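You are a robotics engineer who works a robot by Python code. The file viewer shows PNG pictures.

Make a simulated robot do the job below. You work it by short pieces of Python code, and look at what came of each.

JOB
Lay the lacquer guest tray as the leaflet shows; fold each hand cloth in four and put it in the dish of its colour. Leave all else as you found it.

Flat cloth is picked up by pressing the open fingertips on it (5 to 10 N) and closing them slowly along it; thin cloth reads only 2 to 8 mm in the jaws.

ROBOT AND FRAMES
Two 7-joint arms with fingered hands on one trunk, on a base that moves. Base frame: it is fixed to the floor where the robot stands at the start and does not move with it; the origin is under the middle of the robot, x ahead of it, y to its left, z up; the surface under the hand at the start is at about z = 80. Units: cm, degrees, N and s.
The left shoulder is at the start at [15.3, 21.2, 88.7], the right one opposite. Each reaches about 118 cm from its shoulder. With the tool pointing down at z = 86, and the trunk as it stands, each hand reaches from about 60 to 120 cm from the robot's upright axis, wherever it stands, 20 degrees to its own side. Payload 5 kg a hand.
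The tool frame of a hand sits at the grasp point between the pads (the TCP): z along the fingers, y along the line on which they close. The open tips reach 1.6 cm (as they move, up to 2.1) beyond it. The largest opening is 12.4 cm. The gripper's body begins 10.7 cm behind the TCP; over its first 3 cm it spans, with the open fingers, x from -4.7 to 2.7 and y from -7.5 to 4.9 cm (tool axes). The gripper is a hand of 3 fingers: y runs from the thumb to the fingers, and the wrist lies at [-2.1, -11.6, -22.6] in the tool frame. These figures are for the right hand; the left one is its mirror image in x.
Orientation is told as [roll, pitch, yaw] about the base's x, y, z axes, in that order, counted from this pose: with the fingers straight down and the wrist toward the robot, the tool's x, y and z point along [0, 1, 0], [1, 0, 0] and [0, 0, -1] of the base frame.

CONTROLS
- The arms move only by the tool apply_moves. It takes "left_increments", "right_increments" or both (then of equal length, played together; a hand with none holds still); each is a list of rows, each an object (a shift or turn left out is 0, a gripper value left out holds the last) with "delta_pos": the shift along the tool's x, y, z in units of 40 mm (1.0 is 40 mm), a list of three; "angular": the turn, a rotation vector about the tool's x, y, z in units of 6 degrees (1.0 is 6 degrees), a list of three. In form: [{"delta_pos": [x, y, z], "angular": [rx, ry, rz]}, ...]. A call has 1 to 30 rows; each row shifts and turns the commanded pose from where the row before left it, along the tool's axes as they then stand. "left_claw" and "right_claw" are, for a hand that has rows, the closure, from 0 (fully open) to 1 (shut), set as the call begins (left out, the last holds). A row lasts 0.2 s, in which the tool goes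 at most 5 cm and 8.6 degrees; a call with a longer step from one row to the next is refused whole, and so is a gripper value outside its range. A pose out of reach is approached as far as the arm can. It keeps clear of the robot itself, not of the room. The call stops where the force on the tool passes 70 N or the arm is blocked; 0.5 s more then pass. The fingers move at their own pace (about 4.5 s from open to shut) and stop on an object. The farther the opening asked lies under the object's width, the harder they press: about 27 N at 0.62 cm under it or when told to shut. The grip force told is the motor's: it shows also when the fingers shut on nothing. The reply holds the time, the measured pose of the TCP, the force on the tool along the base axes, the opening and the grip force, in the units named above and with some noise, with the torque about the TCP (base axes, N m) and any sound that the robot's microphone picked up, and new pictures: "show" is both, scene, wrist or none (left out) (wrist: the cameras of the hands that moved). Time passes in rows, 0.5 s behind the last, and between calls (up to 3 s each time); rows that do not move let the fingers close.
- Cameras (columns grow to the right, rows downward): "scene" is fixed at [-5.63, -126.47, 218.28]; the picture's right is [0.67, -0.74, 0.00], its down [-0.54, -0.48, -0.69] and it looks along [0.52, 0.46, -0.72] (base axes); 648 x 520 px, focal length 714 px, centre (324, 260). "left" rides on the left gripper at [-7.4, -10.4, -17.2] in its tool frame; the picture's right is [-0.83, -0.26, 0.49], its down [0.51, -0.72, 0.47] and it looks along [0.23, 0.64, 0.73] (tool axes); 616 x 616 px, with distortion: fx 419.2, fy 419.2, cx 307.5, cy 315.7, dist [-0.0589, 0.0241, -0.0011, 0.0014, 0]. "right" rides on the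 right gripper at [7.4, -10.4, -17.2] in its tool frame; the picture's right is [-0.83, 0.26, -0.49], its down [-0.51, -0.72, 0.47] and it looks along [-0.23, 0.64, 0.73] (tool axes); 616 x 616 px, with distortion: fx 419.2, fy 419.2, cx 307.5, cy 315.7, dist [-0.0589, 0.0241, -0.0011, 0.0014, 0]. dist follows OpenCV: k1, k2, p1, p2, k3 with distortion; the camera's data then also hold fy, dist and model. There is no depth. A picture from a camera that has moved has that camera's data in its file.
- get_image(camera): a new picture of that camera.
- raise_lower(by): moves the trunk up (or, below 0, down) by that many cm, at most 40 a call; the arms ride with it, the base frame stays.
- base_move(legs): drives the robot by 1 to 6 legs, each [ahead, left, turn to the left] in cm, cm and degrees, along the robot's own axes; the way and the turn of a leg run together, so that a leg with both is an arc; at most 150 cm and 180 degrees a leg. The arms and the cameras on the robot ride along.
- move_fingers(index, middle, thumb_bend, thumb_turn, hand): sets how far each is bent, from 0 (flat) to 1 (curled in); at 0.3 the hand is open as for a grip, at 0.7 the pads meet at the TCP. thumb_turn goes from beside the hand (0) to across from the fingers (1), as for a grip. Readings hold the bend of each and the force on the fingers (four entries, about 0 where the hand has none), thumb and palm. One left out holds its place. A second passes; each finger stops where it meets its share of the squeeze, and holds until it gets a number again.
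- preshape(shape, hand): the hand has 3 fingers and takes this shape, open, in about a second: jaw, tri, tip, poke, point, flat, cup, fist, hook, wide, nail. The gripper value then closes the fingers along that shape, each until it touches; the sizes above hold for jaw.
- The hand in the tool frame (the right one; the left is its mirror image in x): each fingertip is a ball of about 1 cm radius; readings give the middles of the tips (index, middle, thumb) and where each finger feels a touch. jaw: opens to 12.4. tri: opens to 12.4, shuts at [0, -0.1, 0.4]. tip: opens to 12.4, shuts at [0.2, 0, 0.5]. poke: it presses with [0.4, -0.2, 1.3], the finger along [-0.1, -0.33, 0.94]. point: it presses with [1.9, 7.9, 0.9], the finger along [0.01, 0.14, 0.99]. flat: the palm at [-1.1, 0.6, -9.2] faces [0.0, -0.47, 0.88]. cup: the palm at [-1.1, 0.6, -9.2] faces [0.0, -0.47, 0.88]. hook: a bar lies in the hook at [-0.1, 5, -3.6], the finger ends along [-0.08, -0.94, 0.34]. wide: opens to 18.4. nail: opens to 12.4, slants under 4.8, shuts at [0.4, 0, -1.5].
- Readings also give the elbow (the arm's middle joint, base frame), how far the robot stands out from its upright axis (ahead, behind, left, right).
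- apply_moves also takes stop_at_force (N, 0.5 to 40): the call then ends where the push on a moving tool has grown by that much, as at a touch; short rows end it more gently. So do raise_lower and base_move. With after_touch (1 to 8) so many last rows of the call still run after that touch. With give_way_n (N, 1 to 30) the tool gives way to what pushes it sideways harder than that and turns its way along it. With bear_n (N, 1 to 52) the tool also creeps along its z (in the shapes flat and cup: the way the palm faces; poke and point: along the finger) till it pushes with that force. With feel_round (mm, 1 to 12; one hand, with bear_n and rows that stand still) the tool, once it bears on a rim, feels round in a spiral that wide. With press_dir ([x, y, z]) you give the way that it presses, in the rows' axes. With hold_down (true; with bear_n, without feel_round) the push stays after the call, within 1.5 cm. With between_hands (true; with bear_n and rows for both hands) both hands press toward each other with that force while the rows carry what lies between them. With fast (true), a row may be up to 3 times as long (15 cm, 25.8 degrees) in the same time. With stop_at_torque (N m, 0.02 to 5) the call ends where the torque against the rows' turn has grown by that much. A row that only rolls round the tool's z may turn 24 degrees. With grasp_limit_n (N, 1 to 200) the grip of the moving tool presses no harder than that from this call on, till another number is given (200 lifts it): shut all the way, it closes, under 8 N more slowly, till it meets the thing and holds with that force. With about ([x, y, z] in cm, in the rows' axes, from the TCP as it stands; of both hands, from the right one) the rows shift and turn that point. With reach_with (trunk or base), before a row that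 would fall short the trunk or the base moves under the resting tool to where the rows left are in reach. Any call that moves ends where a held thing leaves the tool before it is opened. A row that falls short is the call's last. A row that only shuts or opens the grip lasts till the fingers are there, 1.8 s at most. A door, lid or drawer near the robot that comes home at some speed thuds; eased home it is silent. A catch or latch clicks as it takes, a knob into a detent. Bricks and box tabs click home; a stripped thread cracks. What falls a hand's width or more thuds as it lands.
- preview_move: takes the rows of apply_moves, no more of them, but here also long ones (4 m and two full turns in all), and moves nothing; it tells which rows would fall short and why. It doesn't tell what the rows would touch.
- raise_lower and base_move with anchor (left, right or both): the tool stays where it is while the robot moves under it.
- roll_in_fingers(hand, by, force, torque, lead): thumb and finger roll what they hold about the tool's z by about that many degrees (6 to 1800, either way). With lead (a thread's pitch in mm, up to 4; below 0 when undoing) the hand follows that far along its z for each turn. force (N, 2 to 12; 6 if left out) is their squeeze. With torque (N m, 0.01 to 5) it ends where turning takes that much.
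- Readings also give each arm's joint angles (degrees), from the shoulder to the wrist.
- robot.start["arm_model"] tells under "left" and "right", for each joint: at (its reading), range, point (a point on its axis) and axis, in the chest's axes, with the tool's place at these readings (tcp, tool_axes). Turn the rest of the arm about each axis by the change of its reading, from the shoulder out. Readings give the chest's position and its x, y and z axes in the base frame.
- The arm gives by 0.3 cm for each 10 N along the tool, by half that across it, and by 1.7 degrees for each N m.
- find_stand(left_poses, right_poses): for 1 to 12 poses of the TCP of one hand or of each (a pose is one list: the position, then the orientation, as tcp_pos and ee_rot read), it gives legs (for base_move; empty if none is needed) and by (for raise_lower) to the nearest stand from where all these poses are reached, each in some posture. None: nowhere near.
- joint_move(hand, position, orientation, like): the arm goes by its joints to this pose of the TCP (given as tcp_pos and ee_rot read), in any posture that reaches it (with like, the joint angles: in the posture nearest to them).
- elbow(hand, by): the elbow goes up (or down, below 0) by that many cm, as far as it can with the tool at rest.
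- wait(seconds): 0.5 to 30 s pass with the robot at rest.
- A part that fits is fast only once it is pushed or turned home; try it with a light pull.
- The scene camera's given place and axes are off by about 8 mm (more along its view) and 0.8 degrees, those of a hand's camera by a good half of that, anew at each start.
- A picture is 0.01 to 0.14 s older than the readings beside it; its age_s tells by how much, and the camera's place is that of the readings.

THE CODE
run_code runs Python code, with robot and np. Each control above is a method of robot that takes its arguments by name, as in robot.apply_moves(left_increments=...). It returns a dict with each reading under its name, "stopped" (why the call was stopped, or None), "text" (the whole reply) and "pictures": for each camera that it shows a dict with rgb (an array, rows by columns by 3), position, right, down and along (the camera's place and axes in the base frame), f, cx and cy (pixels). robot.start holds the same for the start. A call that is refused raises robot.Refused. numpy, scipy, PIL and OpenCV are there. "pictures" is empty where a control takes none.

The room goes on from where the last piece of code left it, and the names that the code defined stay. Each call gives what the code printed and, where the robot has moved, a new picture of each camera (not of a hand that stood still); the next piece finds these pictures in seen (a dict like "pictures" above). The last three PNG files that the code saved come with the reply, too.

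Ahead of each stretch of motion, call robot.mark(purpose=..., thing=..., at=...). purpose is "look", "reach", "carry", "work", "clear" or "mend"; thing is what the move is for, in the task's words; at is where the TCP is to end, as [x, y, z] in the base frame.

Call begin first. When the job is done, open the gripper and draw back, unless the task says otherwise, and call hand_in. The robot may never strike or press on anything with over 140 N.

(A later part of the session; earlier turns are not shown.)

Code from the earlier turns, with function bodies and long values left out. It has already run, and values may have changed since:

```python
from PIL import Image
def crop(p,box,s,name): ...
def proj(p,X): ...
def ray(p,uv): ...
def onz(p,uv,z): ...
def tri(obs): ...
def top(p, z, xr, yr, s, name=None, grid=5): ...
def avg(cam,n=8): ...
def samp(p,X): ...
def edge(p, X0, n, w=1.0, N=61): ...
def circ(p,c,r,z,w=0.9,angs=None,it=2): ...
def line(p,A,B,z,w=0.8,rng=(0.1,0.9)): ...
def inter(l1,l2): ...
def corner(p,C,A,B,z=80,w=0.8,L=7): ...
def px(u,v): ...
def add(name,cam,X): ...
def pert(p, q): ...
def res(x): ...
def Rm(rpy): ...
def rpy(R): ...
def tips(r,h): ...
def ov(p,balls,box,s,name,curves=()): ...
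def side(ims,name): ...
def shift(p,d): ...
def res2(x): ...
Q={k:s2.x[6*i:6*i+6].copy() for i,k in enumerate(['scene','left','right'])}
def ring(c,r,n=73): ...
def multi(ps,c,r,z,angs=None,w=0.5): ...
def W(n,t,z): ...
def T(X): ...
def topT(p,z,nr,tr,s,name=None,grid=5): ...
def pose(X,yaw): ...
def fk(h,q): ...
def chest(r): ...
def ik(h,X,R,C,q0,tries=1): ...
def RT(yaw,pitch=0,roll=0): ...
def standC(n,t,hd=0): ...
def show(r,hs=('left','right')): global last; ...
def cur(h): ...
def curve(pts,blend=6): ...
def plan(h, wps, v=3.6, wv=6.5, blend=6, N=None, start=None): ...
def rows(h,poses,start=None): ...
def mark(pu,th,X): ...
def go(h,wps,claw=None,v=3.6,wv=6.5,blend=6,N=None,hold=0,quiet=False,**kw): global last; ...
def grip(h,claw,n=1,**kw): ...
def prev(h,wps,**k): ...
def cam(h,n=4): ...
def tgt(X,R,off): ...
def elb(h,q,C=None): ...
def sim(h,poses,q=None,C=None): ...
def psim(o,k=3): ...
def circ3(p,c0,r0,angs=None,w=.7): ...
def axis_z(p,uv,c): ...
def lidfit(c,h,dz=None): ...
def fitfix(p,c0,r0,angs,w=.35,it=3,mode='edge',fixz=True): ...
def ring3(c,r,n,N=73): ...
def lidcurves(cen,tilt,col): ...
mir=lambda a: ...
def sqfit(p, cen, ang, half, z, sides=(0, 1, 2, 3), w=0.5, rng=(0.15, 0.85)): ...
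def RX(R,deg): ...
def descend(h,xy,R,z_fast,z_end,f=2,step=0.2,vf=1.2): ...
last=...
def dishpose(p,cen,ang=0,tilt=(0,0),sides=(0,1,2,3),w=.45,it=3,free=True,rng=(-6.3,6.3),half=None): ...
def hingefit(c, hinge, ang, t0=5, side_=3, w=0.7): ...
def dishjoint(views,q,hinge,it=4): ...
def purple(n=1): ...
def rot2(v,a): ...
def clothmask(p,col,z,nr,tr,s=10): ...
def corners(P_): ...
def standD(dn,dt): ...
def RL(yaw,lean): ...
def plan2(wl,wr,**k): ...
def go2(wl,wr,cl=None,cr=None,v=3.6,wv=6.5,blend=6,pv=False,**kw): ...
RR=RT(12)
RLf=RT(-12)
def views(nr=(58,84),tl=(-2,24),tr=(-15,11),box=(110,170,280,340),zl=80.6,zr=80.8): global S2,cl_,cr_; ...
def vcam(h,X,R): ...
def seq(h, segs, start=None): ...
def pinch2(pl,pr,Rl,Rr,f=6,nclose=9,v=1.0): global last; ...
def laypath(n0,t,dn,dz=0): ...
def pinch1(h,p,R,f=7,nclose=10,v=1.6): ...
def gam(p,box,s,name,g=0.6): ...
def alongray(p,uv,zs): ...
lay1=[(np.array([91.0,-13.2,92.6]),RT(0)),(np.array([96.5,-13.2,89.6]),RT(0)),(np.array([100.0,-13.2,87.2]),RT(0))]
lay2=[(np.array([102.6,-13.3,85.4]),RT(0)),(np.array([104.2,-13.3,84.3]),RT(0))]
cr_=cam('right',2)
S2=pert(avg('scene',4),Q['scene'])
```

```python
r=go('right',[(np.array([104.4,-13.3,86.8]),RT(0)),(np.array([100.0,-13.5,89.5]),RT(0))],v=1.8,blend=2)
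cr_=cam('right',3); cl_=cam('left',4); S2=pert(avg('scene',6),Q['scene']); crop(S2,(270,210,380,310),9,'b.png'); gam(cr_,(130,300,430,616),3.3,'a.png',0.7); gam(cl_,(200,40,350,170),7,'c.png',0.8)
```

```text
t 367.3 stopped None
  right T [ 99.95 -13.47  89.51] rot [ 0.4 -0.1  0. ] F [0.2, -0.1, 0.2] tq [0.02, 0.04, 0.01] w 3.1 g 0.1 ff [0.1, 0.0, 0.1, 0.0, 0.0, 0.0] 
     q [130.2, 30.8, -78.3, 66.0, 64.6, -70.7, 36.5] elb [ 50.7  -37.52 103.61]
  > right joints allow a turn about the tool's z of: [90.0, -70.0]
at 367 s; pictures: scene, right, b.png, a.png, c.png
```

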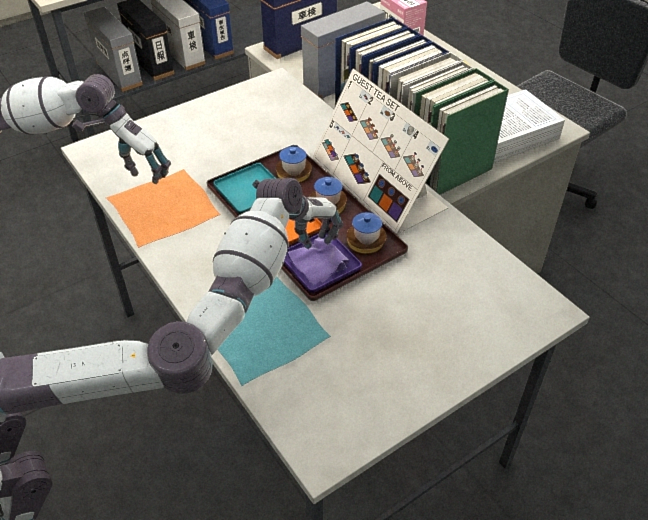

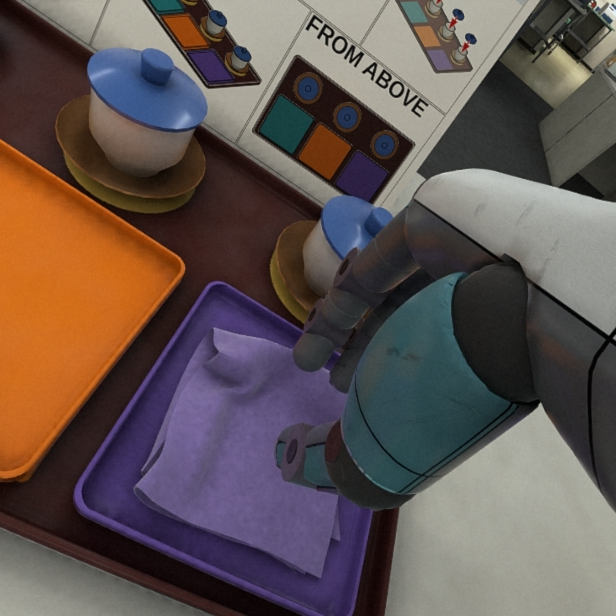

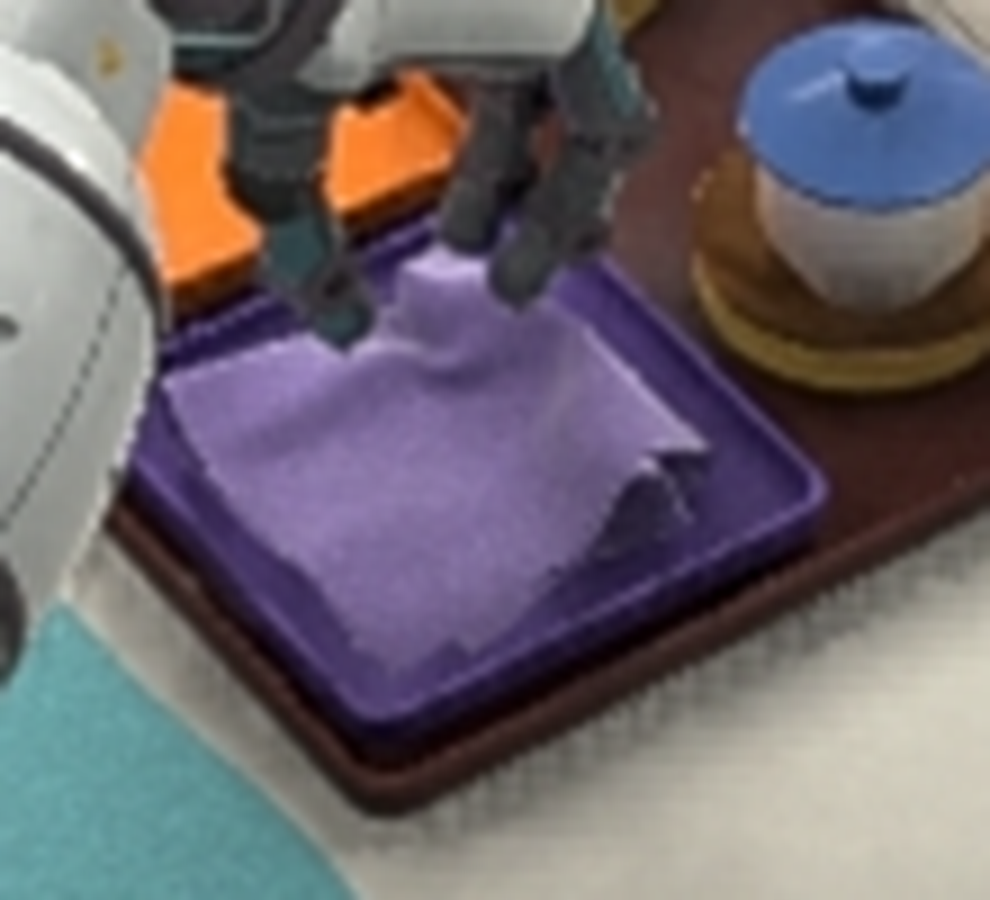

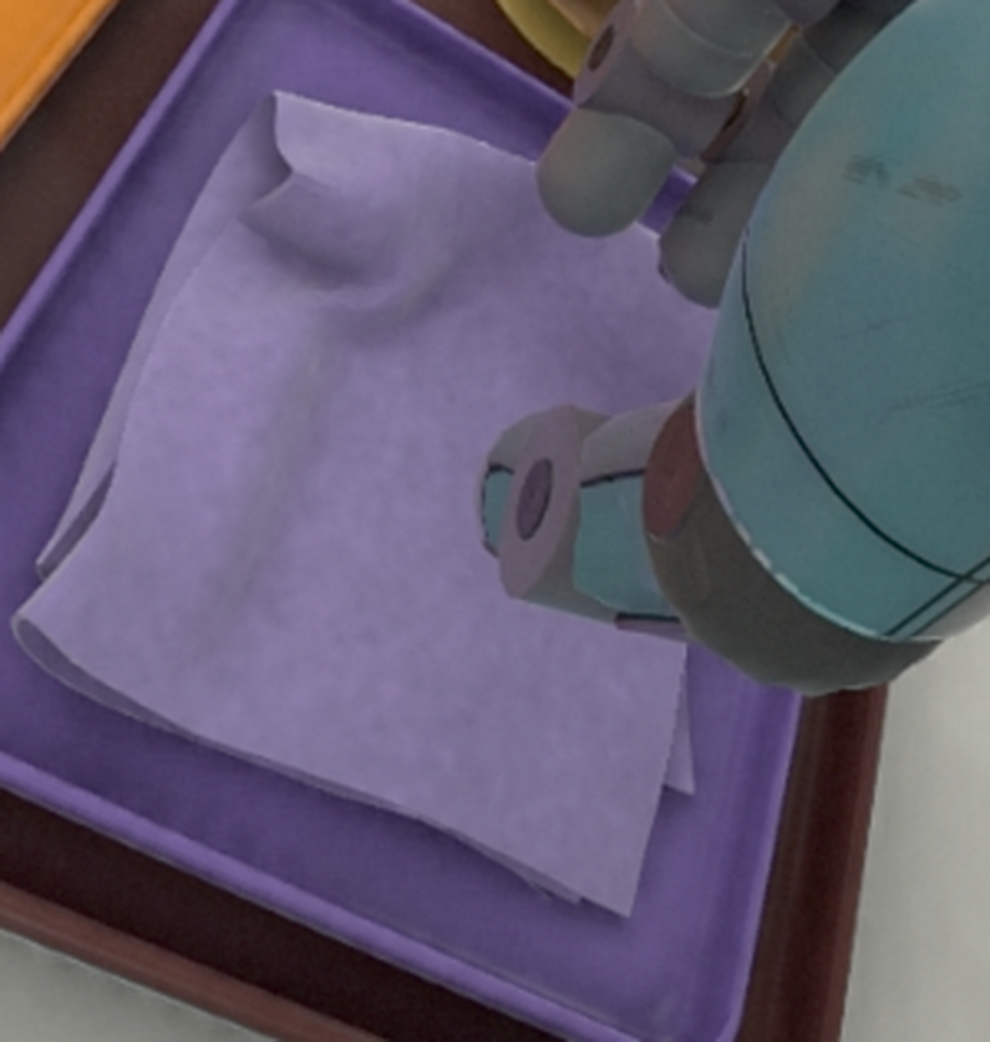

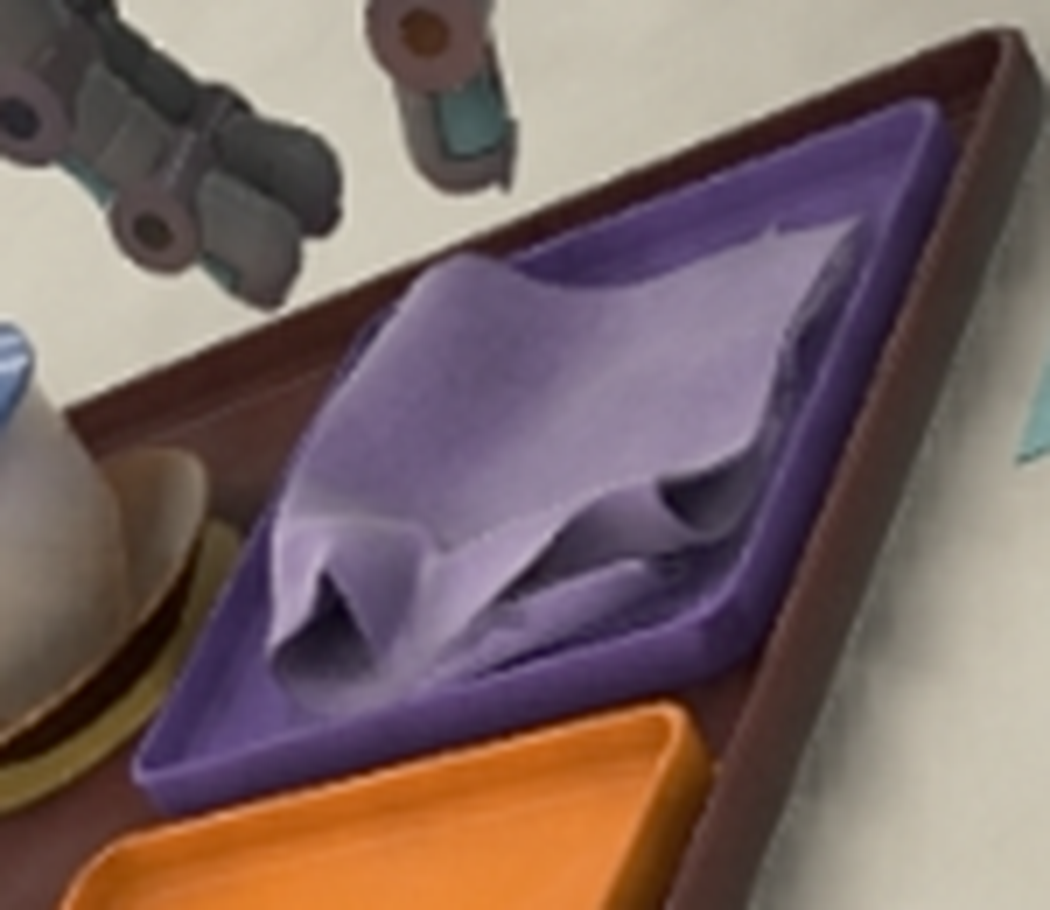

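```python
Lc=lambda u:np.array([200+u[0]/7-.5,40+u[1]/7-.5]); Rc=lambda u:np.array([130+u[0]/3.3-.5,300+u[1]/3.3-.5]); Sc=lambda u:np.array([270+u[0]/9-.5,210+u[1]/9-.5])
for k,obs in dict(kink=[(cl_,Lc((325,570))),(cr_,Rc((292,172))),(S2,Sc((402,266)))],farleft=[(cl_,Lc((272,650))),(cr_,Rc((275,92))),(S2,Sc((440,248)))],nearleft=[(cl_,Lc((660,483))),(cr_,Rc((15,622))),(S2,Sc((163,380)))],
   bump=[(cl_,Lc((470,252))),(S2,Sc((655,455)))],nr=[(cl_,Lc((860,215))),(cr_,Rc((628,915))),(S2,Sc((392,680)))],dishFL=[(cl_,Lc((140,768))),(cr_,np.array([216,283.]))]).items():
    x=tri(obs); print(k,T(x[0]),np.round(x[1],2))
for yaw in(0,45,60,70,80):
    o=sim('right',plan('right',[(np.array([104.0,-14,84.]),RT(yaw))])); print(yaw,np.round(o[-1][1]),round(o[-1][2],2))
```

```text
kink [103.14  -8.42  83.55] [0.33 0.53 0.38]
farleft [105.04  -7.58  82.64] [0.26 0.45 0.33]
nearleft [94.62 -8.01 83.12] [0.26 0.4  0.29]
bump [104.15 -19.13  83.48] [0.4 0.4]
nr [ 94.77 -20.01  80.87] [0.47 0.54 0.3 ]
dishFL [109.78  -6.66  81.22] [0.04 0.04]
0 [127.  26. -79.  56.  64. -65.  32.] 0.02
45 [126.  21. -68.  35.  92. -68. -35.] 0.01
60 [130.   9. -65.   9.  98. -76. -64.] 0.31
70 [131.   8. -65.   5. 100. -80. -75.] 1.69
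80 [131.   8. -66.   5. 102. -84. -83.] 3.0
at 367 s; pictures: none, as the robot has not moved
```

```python
mark('work','purple hand cloth (pressing the crease flat)',(102.1,-10.1,82.9))
go('right',[(np.array([102.1,-10.1,86.3]),RT(0)),(np.array([102.1,-10.1,83.6]),RT(0))],v=1.6,blend=2,quiet=True)
r=robot.apply_moves(right_increments=[{}]*4,bear_n=5); show(r,('right',))
cl_=cam('left',3); gam(cl_,(200,40,350,170),7,'a.png',0.8)
go('right',[(np.array([102.1,-10.3,86.4]),RT(0)),(np.array([102.1,-17.4,86.6]),RT(0))],v=1.8,blend=2)
cr_=cam('right',3); cl_=cam('left',4); S2=pert(avg('scene',6),Q['scene']); crop(S2,(270,210,380,310),9,'b.png'); gam(cl_,(200,40,350,170),7,'c.png',0.8)
```

```text
t 370.3 stopped None
  right T [102.11 -10.09  83.32] rot [-0.   0.1  0. ] F [0.7, -0.2, 2.7] tq [0.01, 0.01, 0.0] w 3.14 g 0.1 ff [0.0, 0.1, 0.0, 0.0, 0.0, 0.0] 
     q [127.1, 26.2, -80.2, 61.0, 62.4, -66.4, 37.6] elb [ 52.26 -34.   101.09]
  > right joints allow a turn about the tool's z of: [80.0, -60.0]
t 372.4 stopped None
  right T [102.08 -17.43  86.49] rot [0.1 0.3 0. ] F [0.3, 0.0, 0.1] tq [0.0, 0.05, 0.01] w 3.1 g 0.1 ff [0.0, 0.1, 0.0, 0.0, 0.0, 0.0] 
     q [128.4, 30.8, -78.2, 60.4, 65.4, -67.3, 31.1] elb [ 50.71 -37.52 102.19]
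  > right joints allow a turn about the tool's z of: [80.0, -60.0]
at 372 s; pictures: scene, right, a.png, b.png, c.png
```

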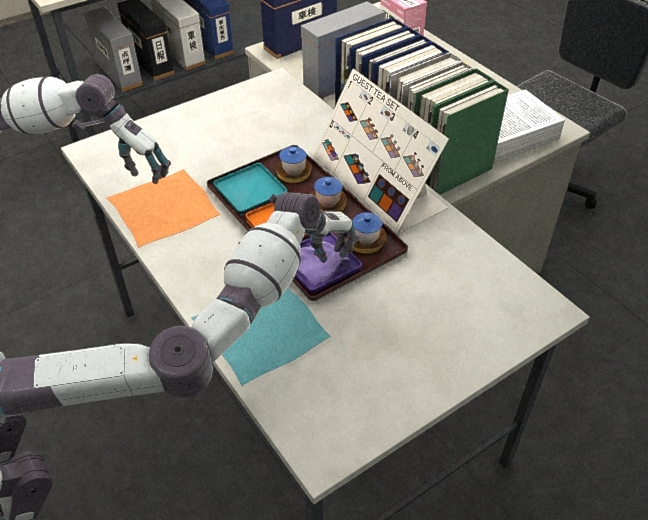

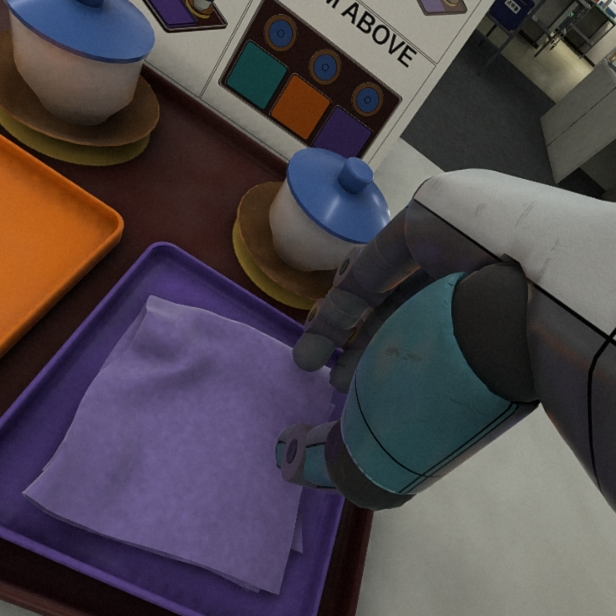

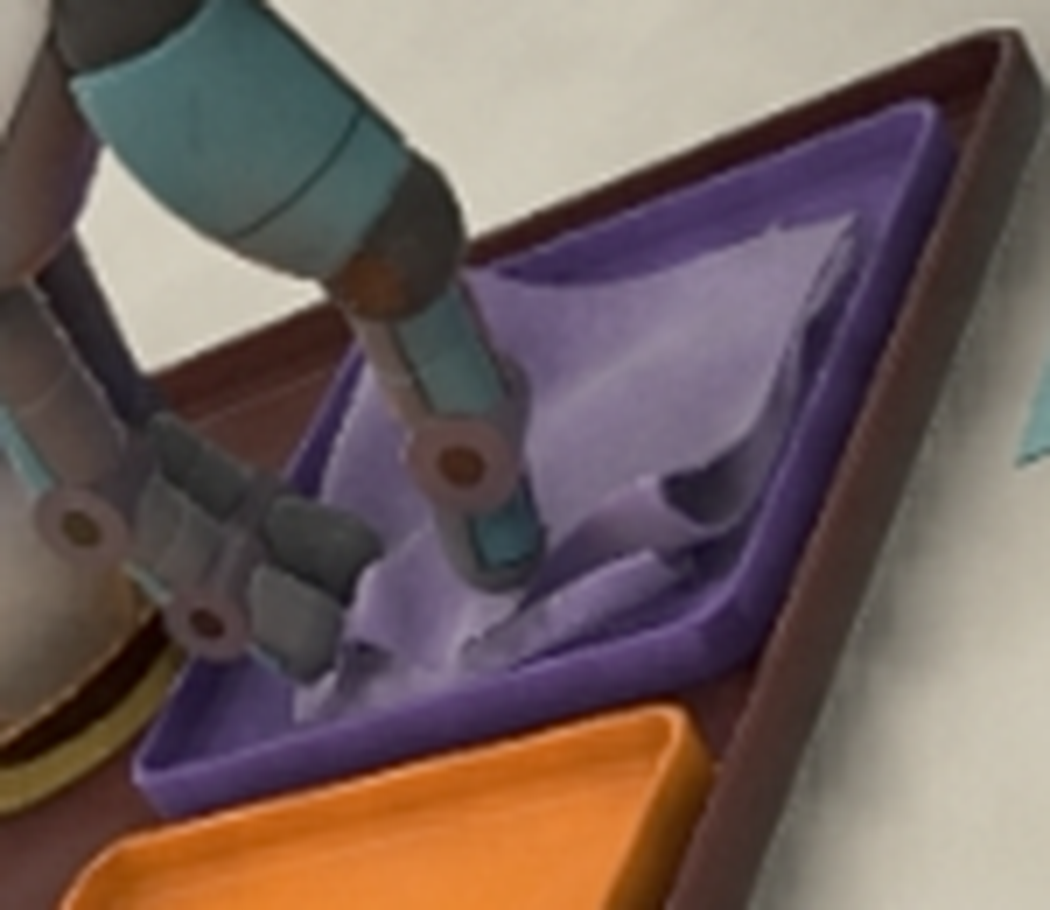

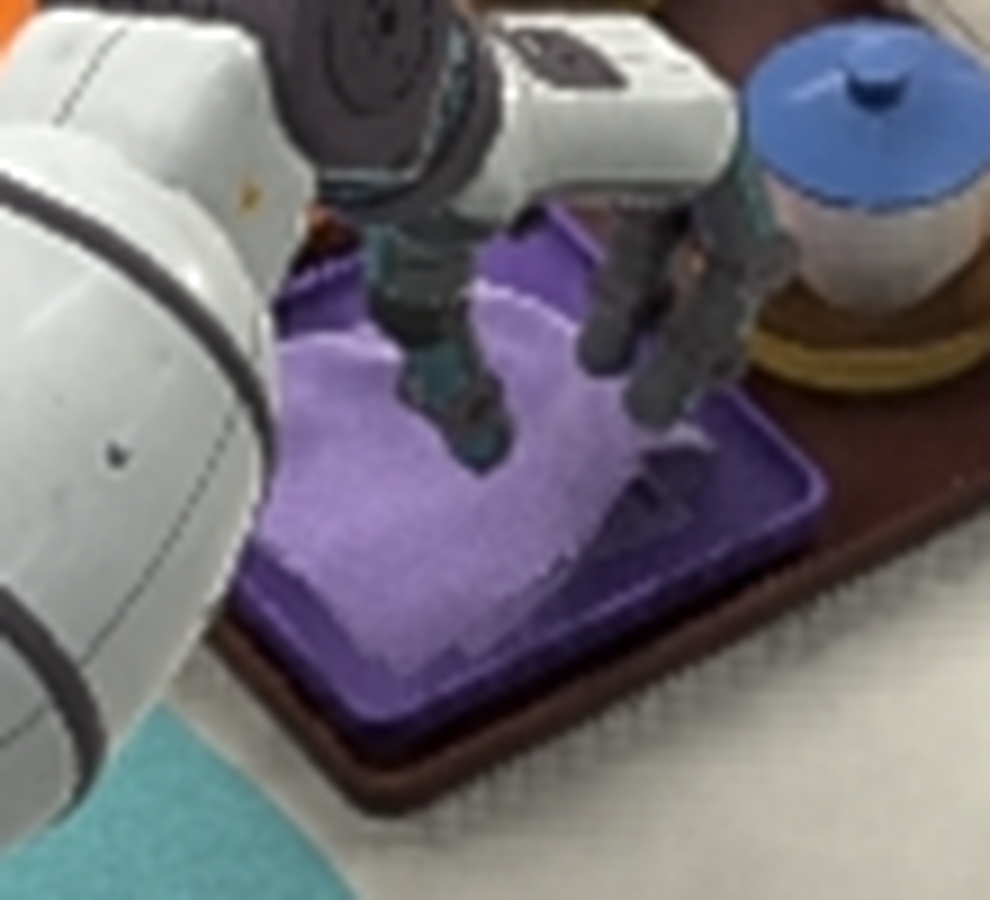

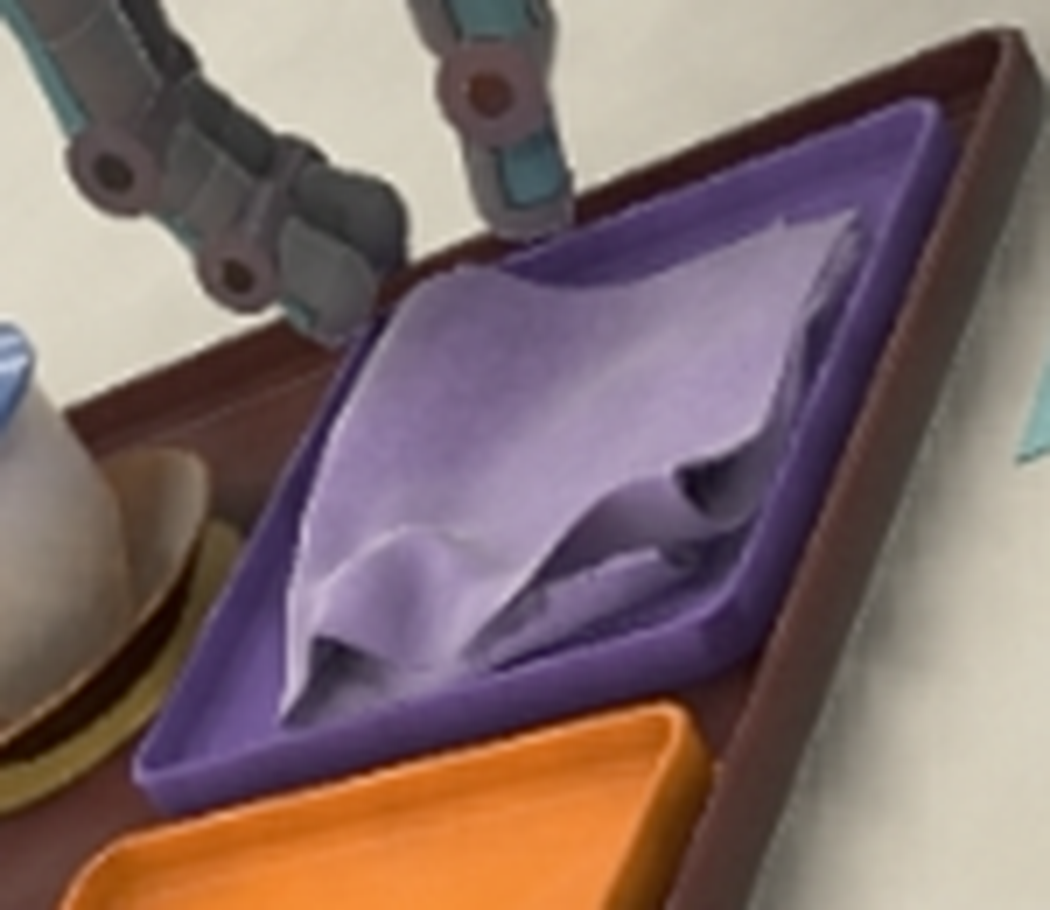

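```python
go('right',[(np.array([102.3,-17.7,83.4]),RT(0))],v=1.4,quiet=True)
r=robot.apply_moves(right_increments=[{}]*4,bear_n=5); show(r,('right',))
# plan for the teal cloth
wl=[(np.array([76.5,-5.0,92.]),RT(-18)),(np.array([76.4,-12.9,86.5]),RLf)]
wr=[(np.array([101.5,-17.9,88.5]),RT(0)),(np.array([88,-30.,90.]),RT(8)),(np.array([76.3,-33.9,86.7]),RR)]
a,b=plan2(wl,wr,blend=4,v=4.2); N=len(a)
pl=plan('left',wl,N=N,blend=4,v=4.2); pr=plan('right',wr,N=N,blend=4,v=4.2)
ol,orr=sim('left',pl),sim('right',pr)
for x,y in list(zip(ol,orr))[::2]+[(ol[-1],orr[-1])]:
    wl_=elb('left',x[1])[1]; wr_=elb('right',y[1])[1]
    print(np.round(x[0]),np.round(y[0]),'q',np.round(x[1]),np.round(y[1]),'elb',np.round(x[3]),np.round(y[3]),'wrist d',round(np.linalg.norm(wl_-wr_),1))
print(robot.preview_move(left_increments=a,right_increments=b)['text'].split('\n')[0])
```

```text
t 374.8 stopped None
  right T [102.31 -17.73  83.24] rot [-0.3 -0.3  0. ] F [0.7, -0.4, 4.5] tq [-0.05, -0.01, 0.01] w 3.12 g 0.0 ff [0.0, 0.1, 0.0, 0.1, 0.1, 0.1] 
     q [126.0, 31.2, -78.2, 60.9, 63.4, -65.1, 31.8] elb [ 50.46 -37.81 100.5 ]
  > right joints allow a turn about the tool's z of: [80.0, -60.0]
[74. 33. 92.] [102. -18.  84.] q [129.  62. -75. 100. 103. -69. -16.] [127.  31. -78.  61.  64. -66.  32.] elb [ 33.  67. 103.] [ 50. -38. 101.] wrist d 67.3
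[74. 26. 92.] [100. -19.  88.] q [131.  57. -77. 104.  94. -66.   1.] [129.  34. -77.  65.  66. -69.  31.] elb [ 36.  65. 104.] [ 49. -40. 103.] wrist d 60.8
[75. 18. 92.] [ 96. -23.  89.] q [133.  50. -80. 107.  85. -67.  19.] [128.  42. -76.  74.  68. -70.  30.] elb [ 41.  61. 105.] [ 46. -45. 102.] wrist d 55.2
[76. 10. 92.] [ 91. -27.  90.] q [135.  42. -82. 106.  76. -69.  36.] [127.  49. -75.  81.  70. -70.  27.] elb [ 46.  56. 107.] [ 42. -50. 102.] wrist d 49.6
[76.  1. 92.] [ 87. -30.  90.] q [137.  32. -84. 104.  70. -73.  51.] [126.  56. -74.  89.  73. -70.  25.] elb [ 50.  49. 108.] [ 37. -54. 102.] wrist d 43.2
[76. -6. 91.] [ 81. -32.  88.] q [137.  22. -86.  99.  66. -77.  63.] [125.  63. -73.  97.  75. -68.  24.] elb [ 53.  41. 109.] [ 32. -57. 101.] wrist d 35.7
[ 76. -12.  87.] [ 77. -34.  87.] q [135.  15. -89.  95.  62. -79.  70.] [123.  69. -73. 103.  76. -67.  24.] elb [ 55.  35. 107.] [ 28. -59. 101.] wrist d 30.7
[ 76. -13.  86.] [ 76. -34.  87.] q [135.  14. -89.  95.  61. -79.  71.] [123.  70. -73. 104.  76. -67.  24.] elb [ 55.  35. 107.] [ 27. -60. 101.] wrist d 30.0
every row is in reach
at 375 s; pictures: scene, right
```

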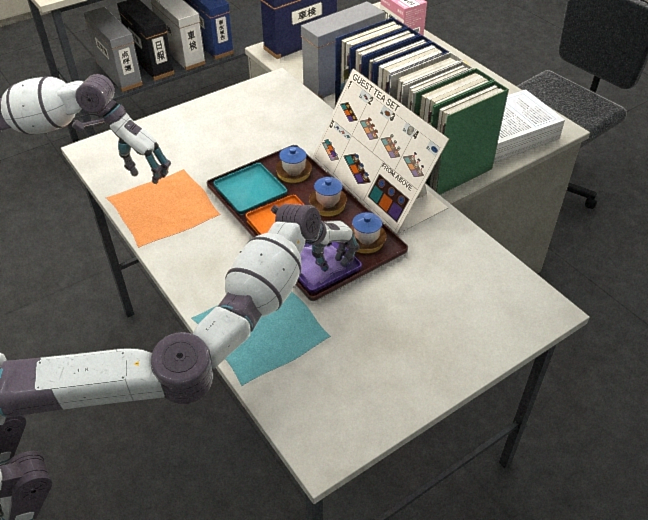

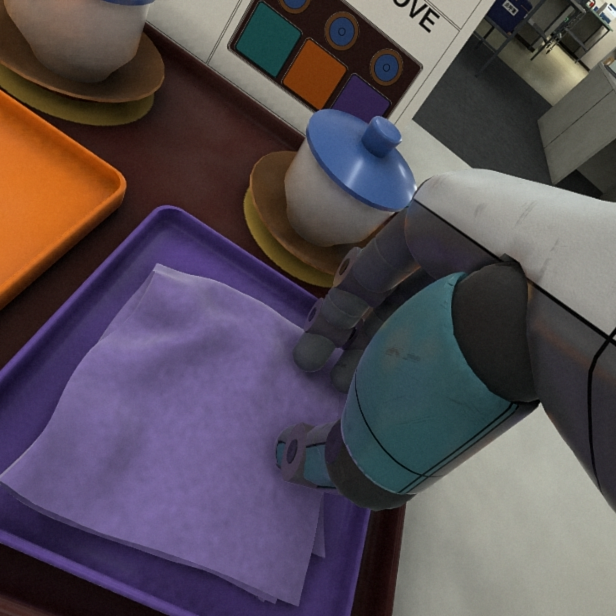

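```python
S2=pert(avg('scene',6),Q['scene']); cl_=cam('left',3)
m,P_=clothmask(S2,'orange',80.1,(58,91.0),(14,50)); print({k:np.round(v,1) for k,v in corners(P_).items()})
for z in(79.4,79.9):
    print(z,[np.round(T(onz(cl_,np.array(u,float),z)[0]),1) for u in((555,293),(187,541))])
topT(S2,80.1,(58,94),(14,50),25,'a.png',grid=2); topT(cl_,79.6,(58,94),(14,50),25,'b.png',grid=2)
wl=[(np.array([76.87,42.7,86.5]),RT(-14.8))]
wr=[(np.array([101.5,-17.5,89.5]),RT(0)),(np.array([86,8.,91.]),RT(6)),(np.array([75.85,21.15,86.7]),RT(9.2))]
a,b=plan2(wl,wr,blend=4,v=4.2); N=len(a)
pl=plan('left',wl,N=N,blend=4,v=4.2); pr=plan('right',wr,N=N,blend=4,v=4.2)
ol,orr=sim('left',pl),sim('right',pr)
for x,y in list(zip(ol,orr))[::2]+[(ol[-1],orr[-1])]:
    wl_=elb('left',x[1])[1]; wr_=elb('right',y[1])[1]
    print(np.round(x[0]),np.round(y[0]),'q',np.round(x[1]),np.round(y[1]),'elb',np.round(x[3]),np.round(y[3]),'wrist d',round(np.linalg.norm(wl_-wr_),1))
print(robot.preview_move(left_increments=a,right_increments=b)['text'].split('\n')[0])
```

```text
{'FL': array([89.2, 43.5]), 'FR': array([88.3, 19.4]), 'NL': array([64.3, 44.7]), 'NR': array([63.6, 20.2])}
79.4 [array([63.5, 20.4, 79.4]), array([90.1, 44.5, 79.4])]
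79.9 [array([63.5, 20.7, 79.9]), array([89.6, 44.4, 79.9])]
[74. 34. 92.] [102. -18.  85.] q [129.  63. -75.  99. 103. -69. -18.] [127.  31. -78.  61.  64. -66.  32.] elb [ 32.  67. 103.] [ 50. -38. 101.] wrist d 68.6
[74. 35. 91.] [100. -15.  90.] q [129.  64. -76. 100. 100. -68. -13.] [130.  32. -77.  66.  65. -71.  35.] elb [ 32.  68. 103.] [ 50. -38. 103.] wrist d 65.7
[75. 37. 90.] [96. -8. 90.] q [129.  66. -77. 101.  97. -66.  -7.] [130.  31. -78.  75.  63. -74.  42.] elb [ 31.  68. 103.] [ 51. -38. 104.] wrist d 59.0
[75. 38. 89.] [91. -1. 90.] q [129.  67. -78. 102.  93. -65.  -1.] [131.  29. -79.  82.  62. -77.  49.] elb [ 30.  69. 103.] [ 51. -36. 104.] wrist d 52.3
[76. 39. 89.] [87.  6. 91.] q [129.  68. -78. 103.  89. -64.   6.] [131.  26. -79.  87.  61. -81.  55.] elb [ 29.  69. 103.] [ 52. -34. 104.] wrist d 45.5
[76. 41. 88.] [83. 12. 90.] q [129.  68. -79. 103.  84. -64.  13.] [131.  22. -80.  92.  59. -83.  62.] elb [ 29.  69. 103.] [ 53. -31. 104.] wrist d 39.1
[77. 42. 87.] [78. 18. 88.] q [128.  69. -80. 104.  80. -64.  19.] [130.  18. -81.  96.  57. -85.  68.] elb [ 28.  70. 102.] [ 54. -27. 103.] wrist d 33.1
[77. 43. 86.] [76. 21. 87.] q [128.  69. -80. 104.  78. -64.  22.] [129.  16. -82.  97.  56. -86.  71.] elb [ 28.  70. 102.] [ 55. -26. 103.] wrist d 30.6
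[77. 43. 86.] [76. 21. 87.] q [128.  69. -80. 104.  78. -64.  22.] [129.  16. -82.  97.  56. -86.  71.] elb [ 28.  70. 102.] [ 55. -26. 103.] wrist d 30.6
every row is in reach
at 375 s; pictures: scene, a.png, b.png
```

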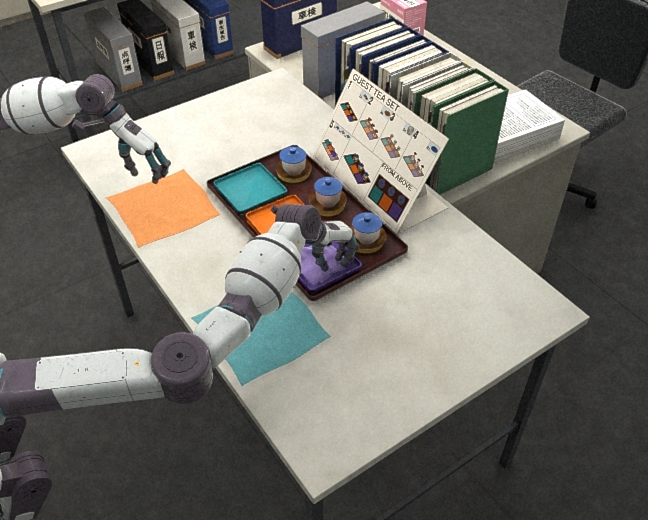

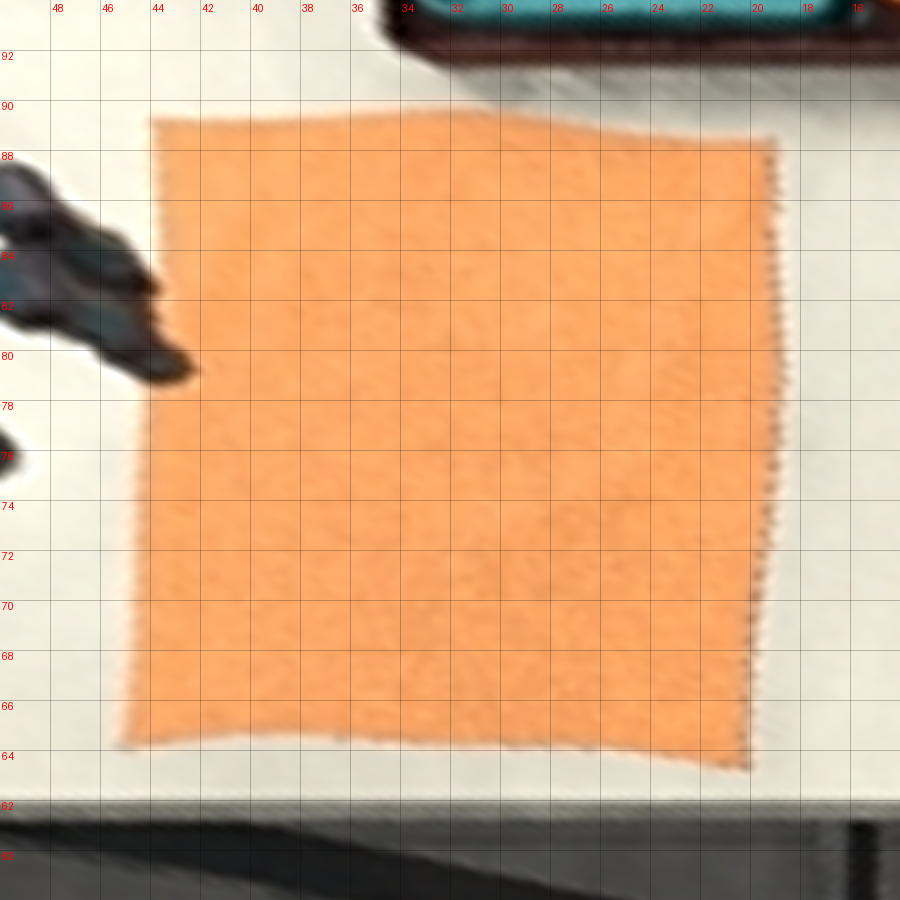

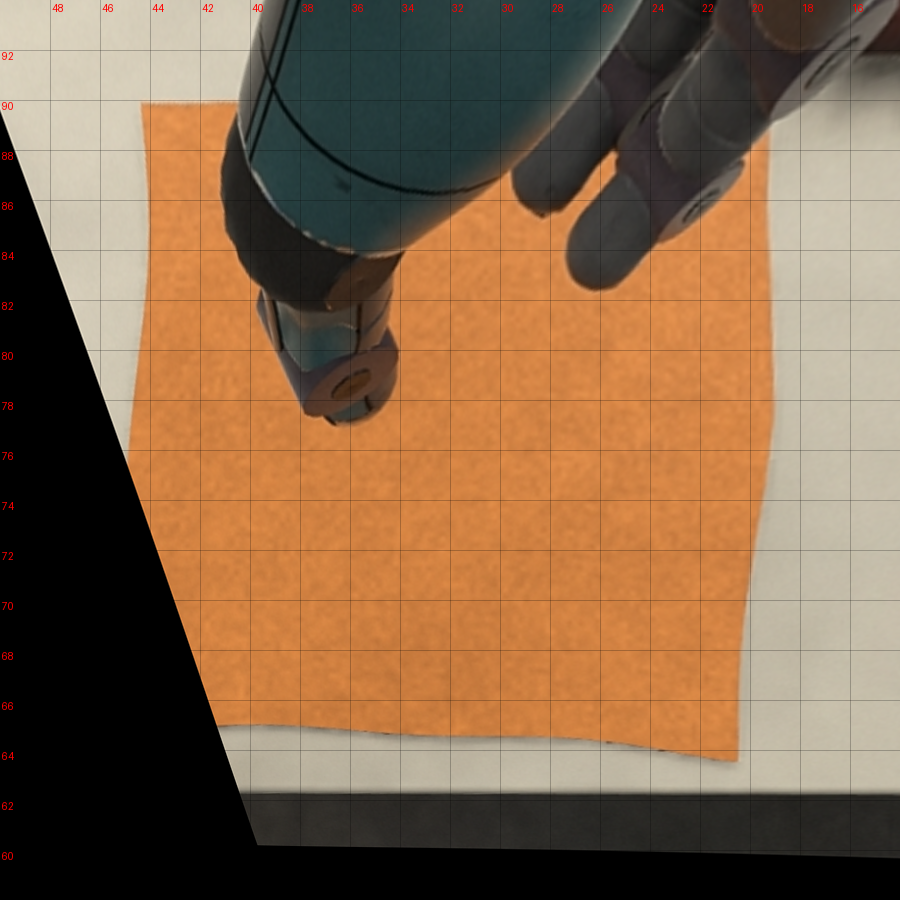

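```python
RoL,RoR=RT(-14.8),RT(9.2)
wl=[(np.array([77.0,42.6,85.5]),RoL)]
wr=[(np.array([101.8,-17.6,89.5]),RT(0)),(np.array([86,8.,91.]),RT(6)),(np.array([75.85,20.8,85.7]),RoR)]
mark('reach','orange hand cloth (ends of its mid-line)',(76.4,31.7,82))
r=go2(wl,wr,cl=0.6,cr=0.6,blend=3,v=4.0,pv=True)
cl_,cr_=cam('left',2),cam('right',2); S2=pert(avg('scene',6),Q['scene']); crop(S2,(270,210,380,310),9,'b.png')
side([Image.fromarray(topT(cl_,79.9,(60,92),(18,48),22,grid=2)),Image.fromarray(topT(cr_,80.1,(60,92),(16,46),22,grid=2))],'a.png')
for h in('left','right'): print(h,[np.round(T(x),1) for x in tips(last,h)])
```

```text
every row is in reach
t 378.5 stopped None
  left T [77.   42.55 85.35] rot [ -0.2   0.1 -15. ] F [0.3, 0.1, -0.3] tq [-0.03, 0.02, -0.02] w 4.88 g 0.0 ff [0.0, 0.1, 0.1, 0.0, 0.0, 0.1] 
     q [126.8, 68.9, -79.9, 103.7, 77.9, -63.1, 22.1] elb [ 28.42  69.73 101.9 ]
  right T [75.84 20.71 85.58] rot [0.3 0.1 9.2] F [0.4, -0.2, 0.1] tq [0.04, 0.08, 0.02] w 5.05 g 0.0 ff [0.0, 0.0, 0.0, 0.0, 0.0, 0.0] 
     q [128.6, 16.3, -81.8, 97.8, 55.4, -85.7, 71.2] elb [ 54.72 -26.04 102.  ]
  > left joints allow a turn about the tool's z of: [180.0, -160.0]
  > right joints allow a turn about the tool's z of: [130.0, -210.0]
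left [array([80.1, 40.7, 84.9]), array([80.6, 43.1, 84.9]), array([73.6, 43.5, 85. ])]
right [array([79.1, 22.2, 85.1]), array([79.6, 19.7, 85. ]), array([72.2, 20.2, 85.3])]
at 379 s; pictures: scene, right, left, b.png, a.png
```

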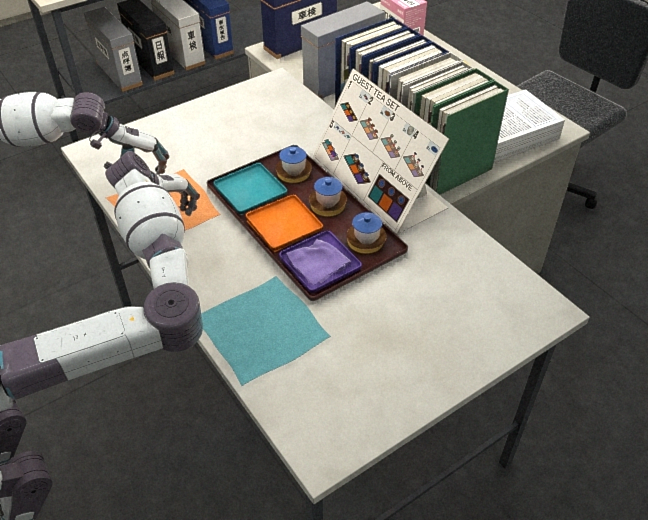

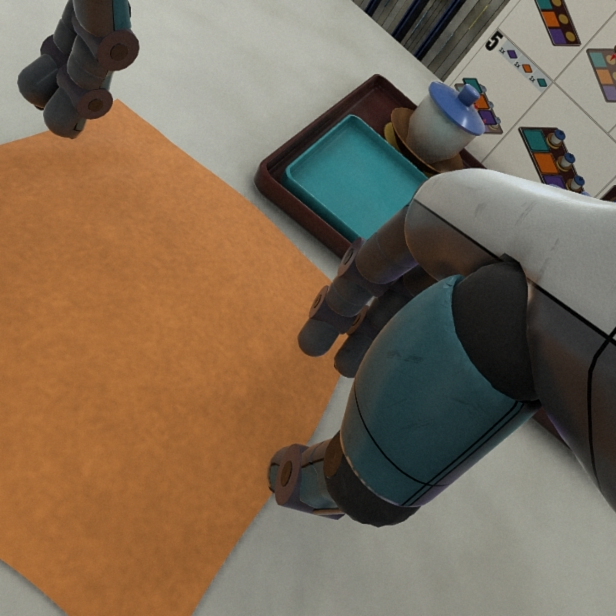

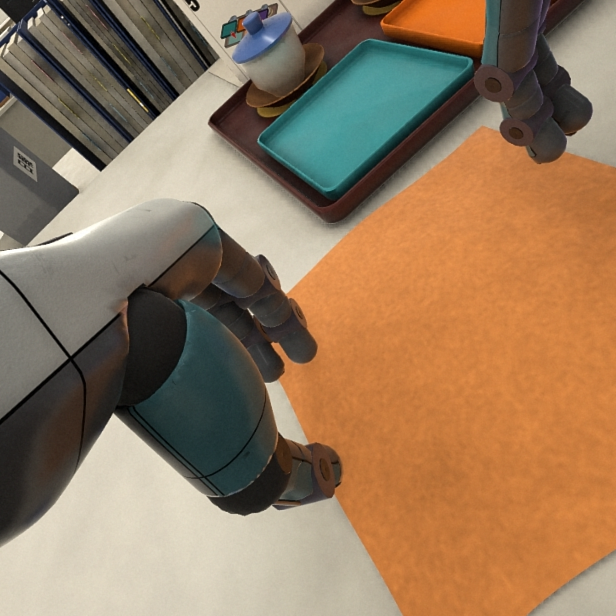

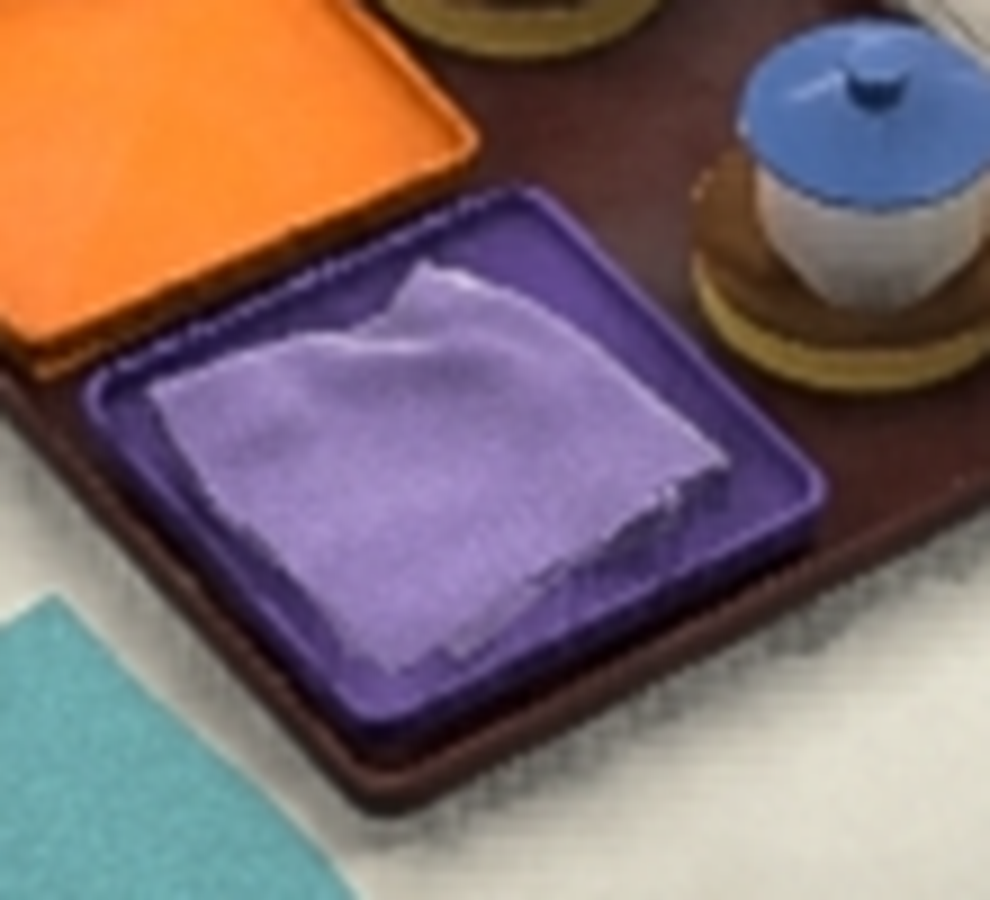

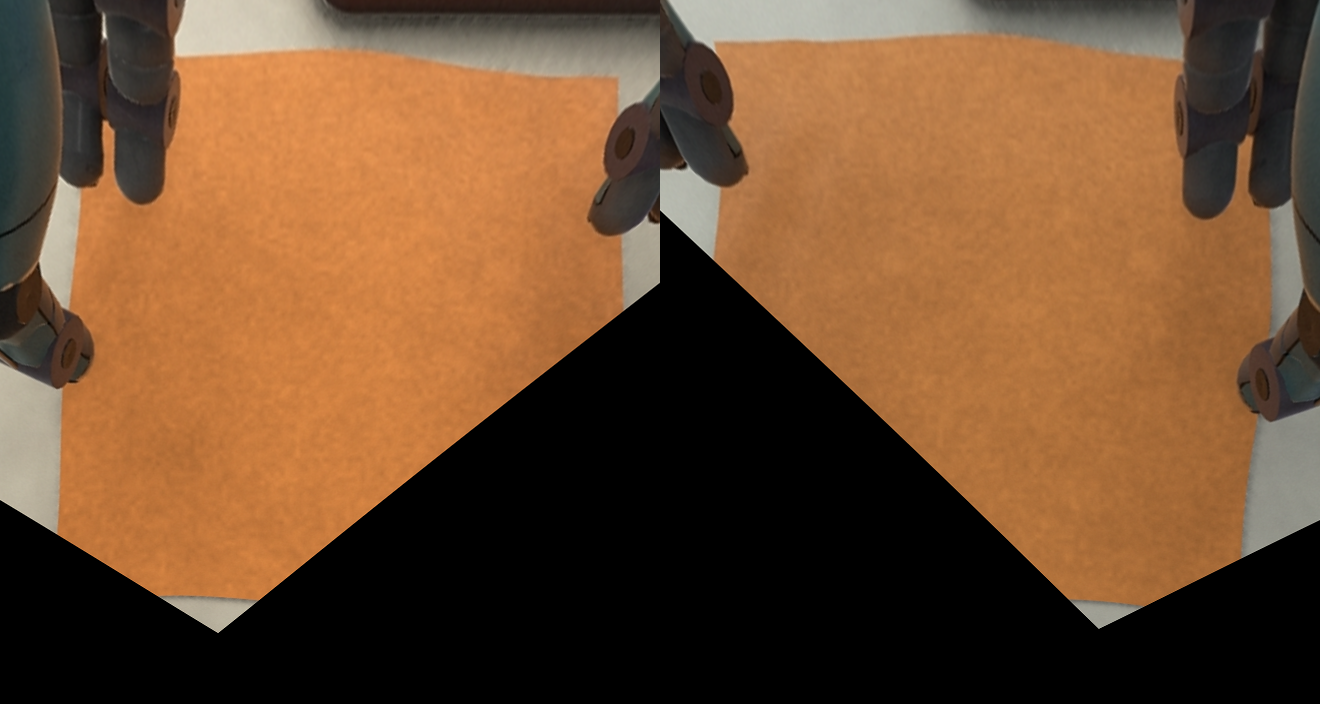

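```python
mark('work','orange hand cloth (first fold)',(76.6,31.7,82))
r=pinch2((77.0,42.6,82.3),(76.25,20.8,82.5),RoL,RoR,f=7,nclose=10,v=1.4)
cl_,cr_=cam('left',2),cam('right',2)
side([Image.fromarray(topT(cl_,79.9,(60,92),(18,48),22,grid=2)),Image.fromarray(topT(cr_,80.3,(60,92),(16,46),22,grid=2))],'a.png')
```

```text
t 379.9 stopped None
  left T [77.05 42.62 82.39] rot [  0.3   0.  -14.5] F [0.2, -0.2, 0.2] tq [0.03, 0.02, 0.01] w 4.88 g 0.1 ff [0.0, 0.0, 0.1, 0.0, 0.0, 0.0] 
     q [124.3, 69.1, -80.4, 104.3, 75.2, -60.8, 23.5] elb [ 28.22  69.78 101.01]
  right T [76.25 20.79 82.49] rot [-0.1 -0.2  9.2] F [0.3, -0.2, 0.2] tq [0.03, 0.07, 0.01] w 5.05 g 0.0 ff [0.0, 0.0, 0.0, 0.0, 0.0, 0.1] 
     q [127.0, 16.2, -83.7, 97.6, 53.1, -84.0, 71.9] elb [ 54.74 -26.04 100.59]
  > left joints allow a turn about the tool's z of: [180.0, -160.0]
  > right joints allow a turn about the tool's z of: [130.0, -210.0]
t 381.1 stopped None
  left T [77.01 42.61 81.81] rot [  0.4  -0.1 -14.5] F [0.6, 0.4, 7.3] tq [0.1, 0.17, -0.02] w 4.9 g 0.1 ff [0.0, 0.0, 0.0, 0.0, 0.0, 0.0] 
     q [123.7, 69.1, -80.4, 104.3, 74.7, -60.2, 23.7] elb [ 28.22  69.79 100.79]
  right T [76.21 20.77 81.97] rot [-0.1 -0.3  9.2] F [0.5, 0.1, 6.7] tq [-0.01, 0.09, 0.02] w 5.11 g 0.0 ff [0.0, 0.0, 0.1, 0.1, 0.0, 0.0] 
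     q [126.4, 16.3, -83.9, 97.6, 52.5, -83.7, 72.0] elb [ 54.72 -26.03 100.19]
  > left joints allow a turn about the tool's z of: [180.0, -150.0]
  > right joints allow a turn about the tool's z of: [140.0, -210.0]
t 385.9 stopped None
  left T [76.97 42.57 81.9 ] rot [  0.3  -0.2 -14.5] F [0.8, -1.2, 6.7] tq [-0.09, 0.09, -0.03] w 0.0 g 27.2 ff [0.0, 0.1, 0.0, 0.0, 0.1, 0.0] 
     q [123.5, 69.2, -80.1, 104.3, 74.7, -60.3, 23.7] elb [ 28.22  69.78 100.69]
  right T [76.11 20.91 82.03] rot [ 0.1 -0.2  9.2] F [0.2, 3.0, 5.7] tq [0.03, 0.15, -0.02] w 0.0 g 26.4 ff [0.1, 0.1, 0.0, 0.0, 0.1, 0.0] 
     q [126.4, 16.2, -83.7, 97.6, 52.6, -83.8, 72.0] elb [ 54.71 -25.95 100.1 ]
  > left joints allow a turn about the tool's z of: [180.0, -150.0]
  > right joints allow a turn about the tool's z of: [140.0, -210.0]
at 386 s; pictures: scene, right, left, a.png
```

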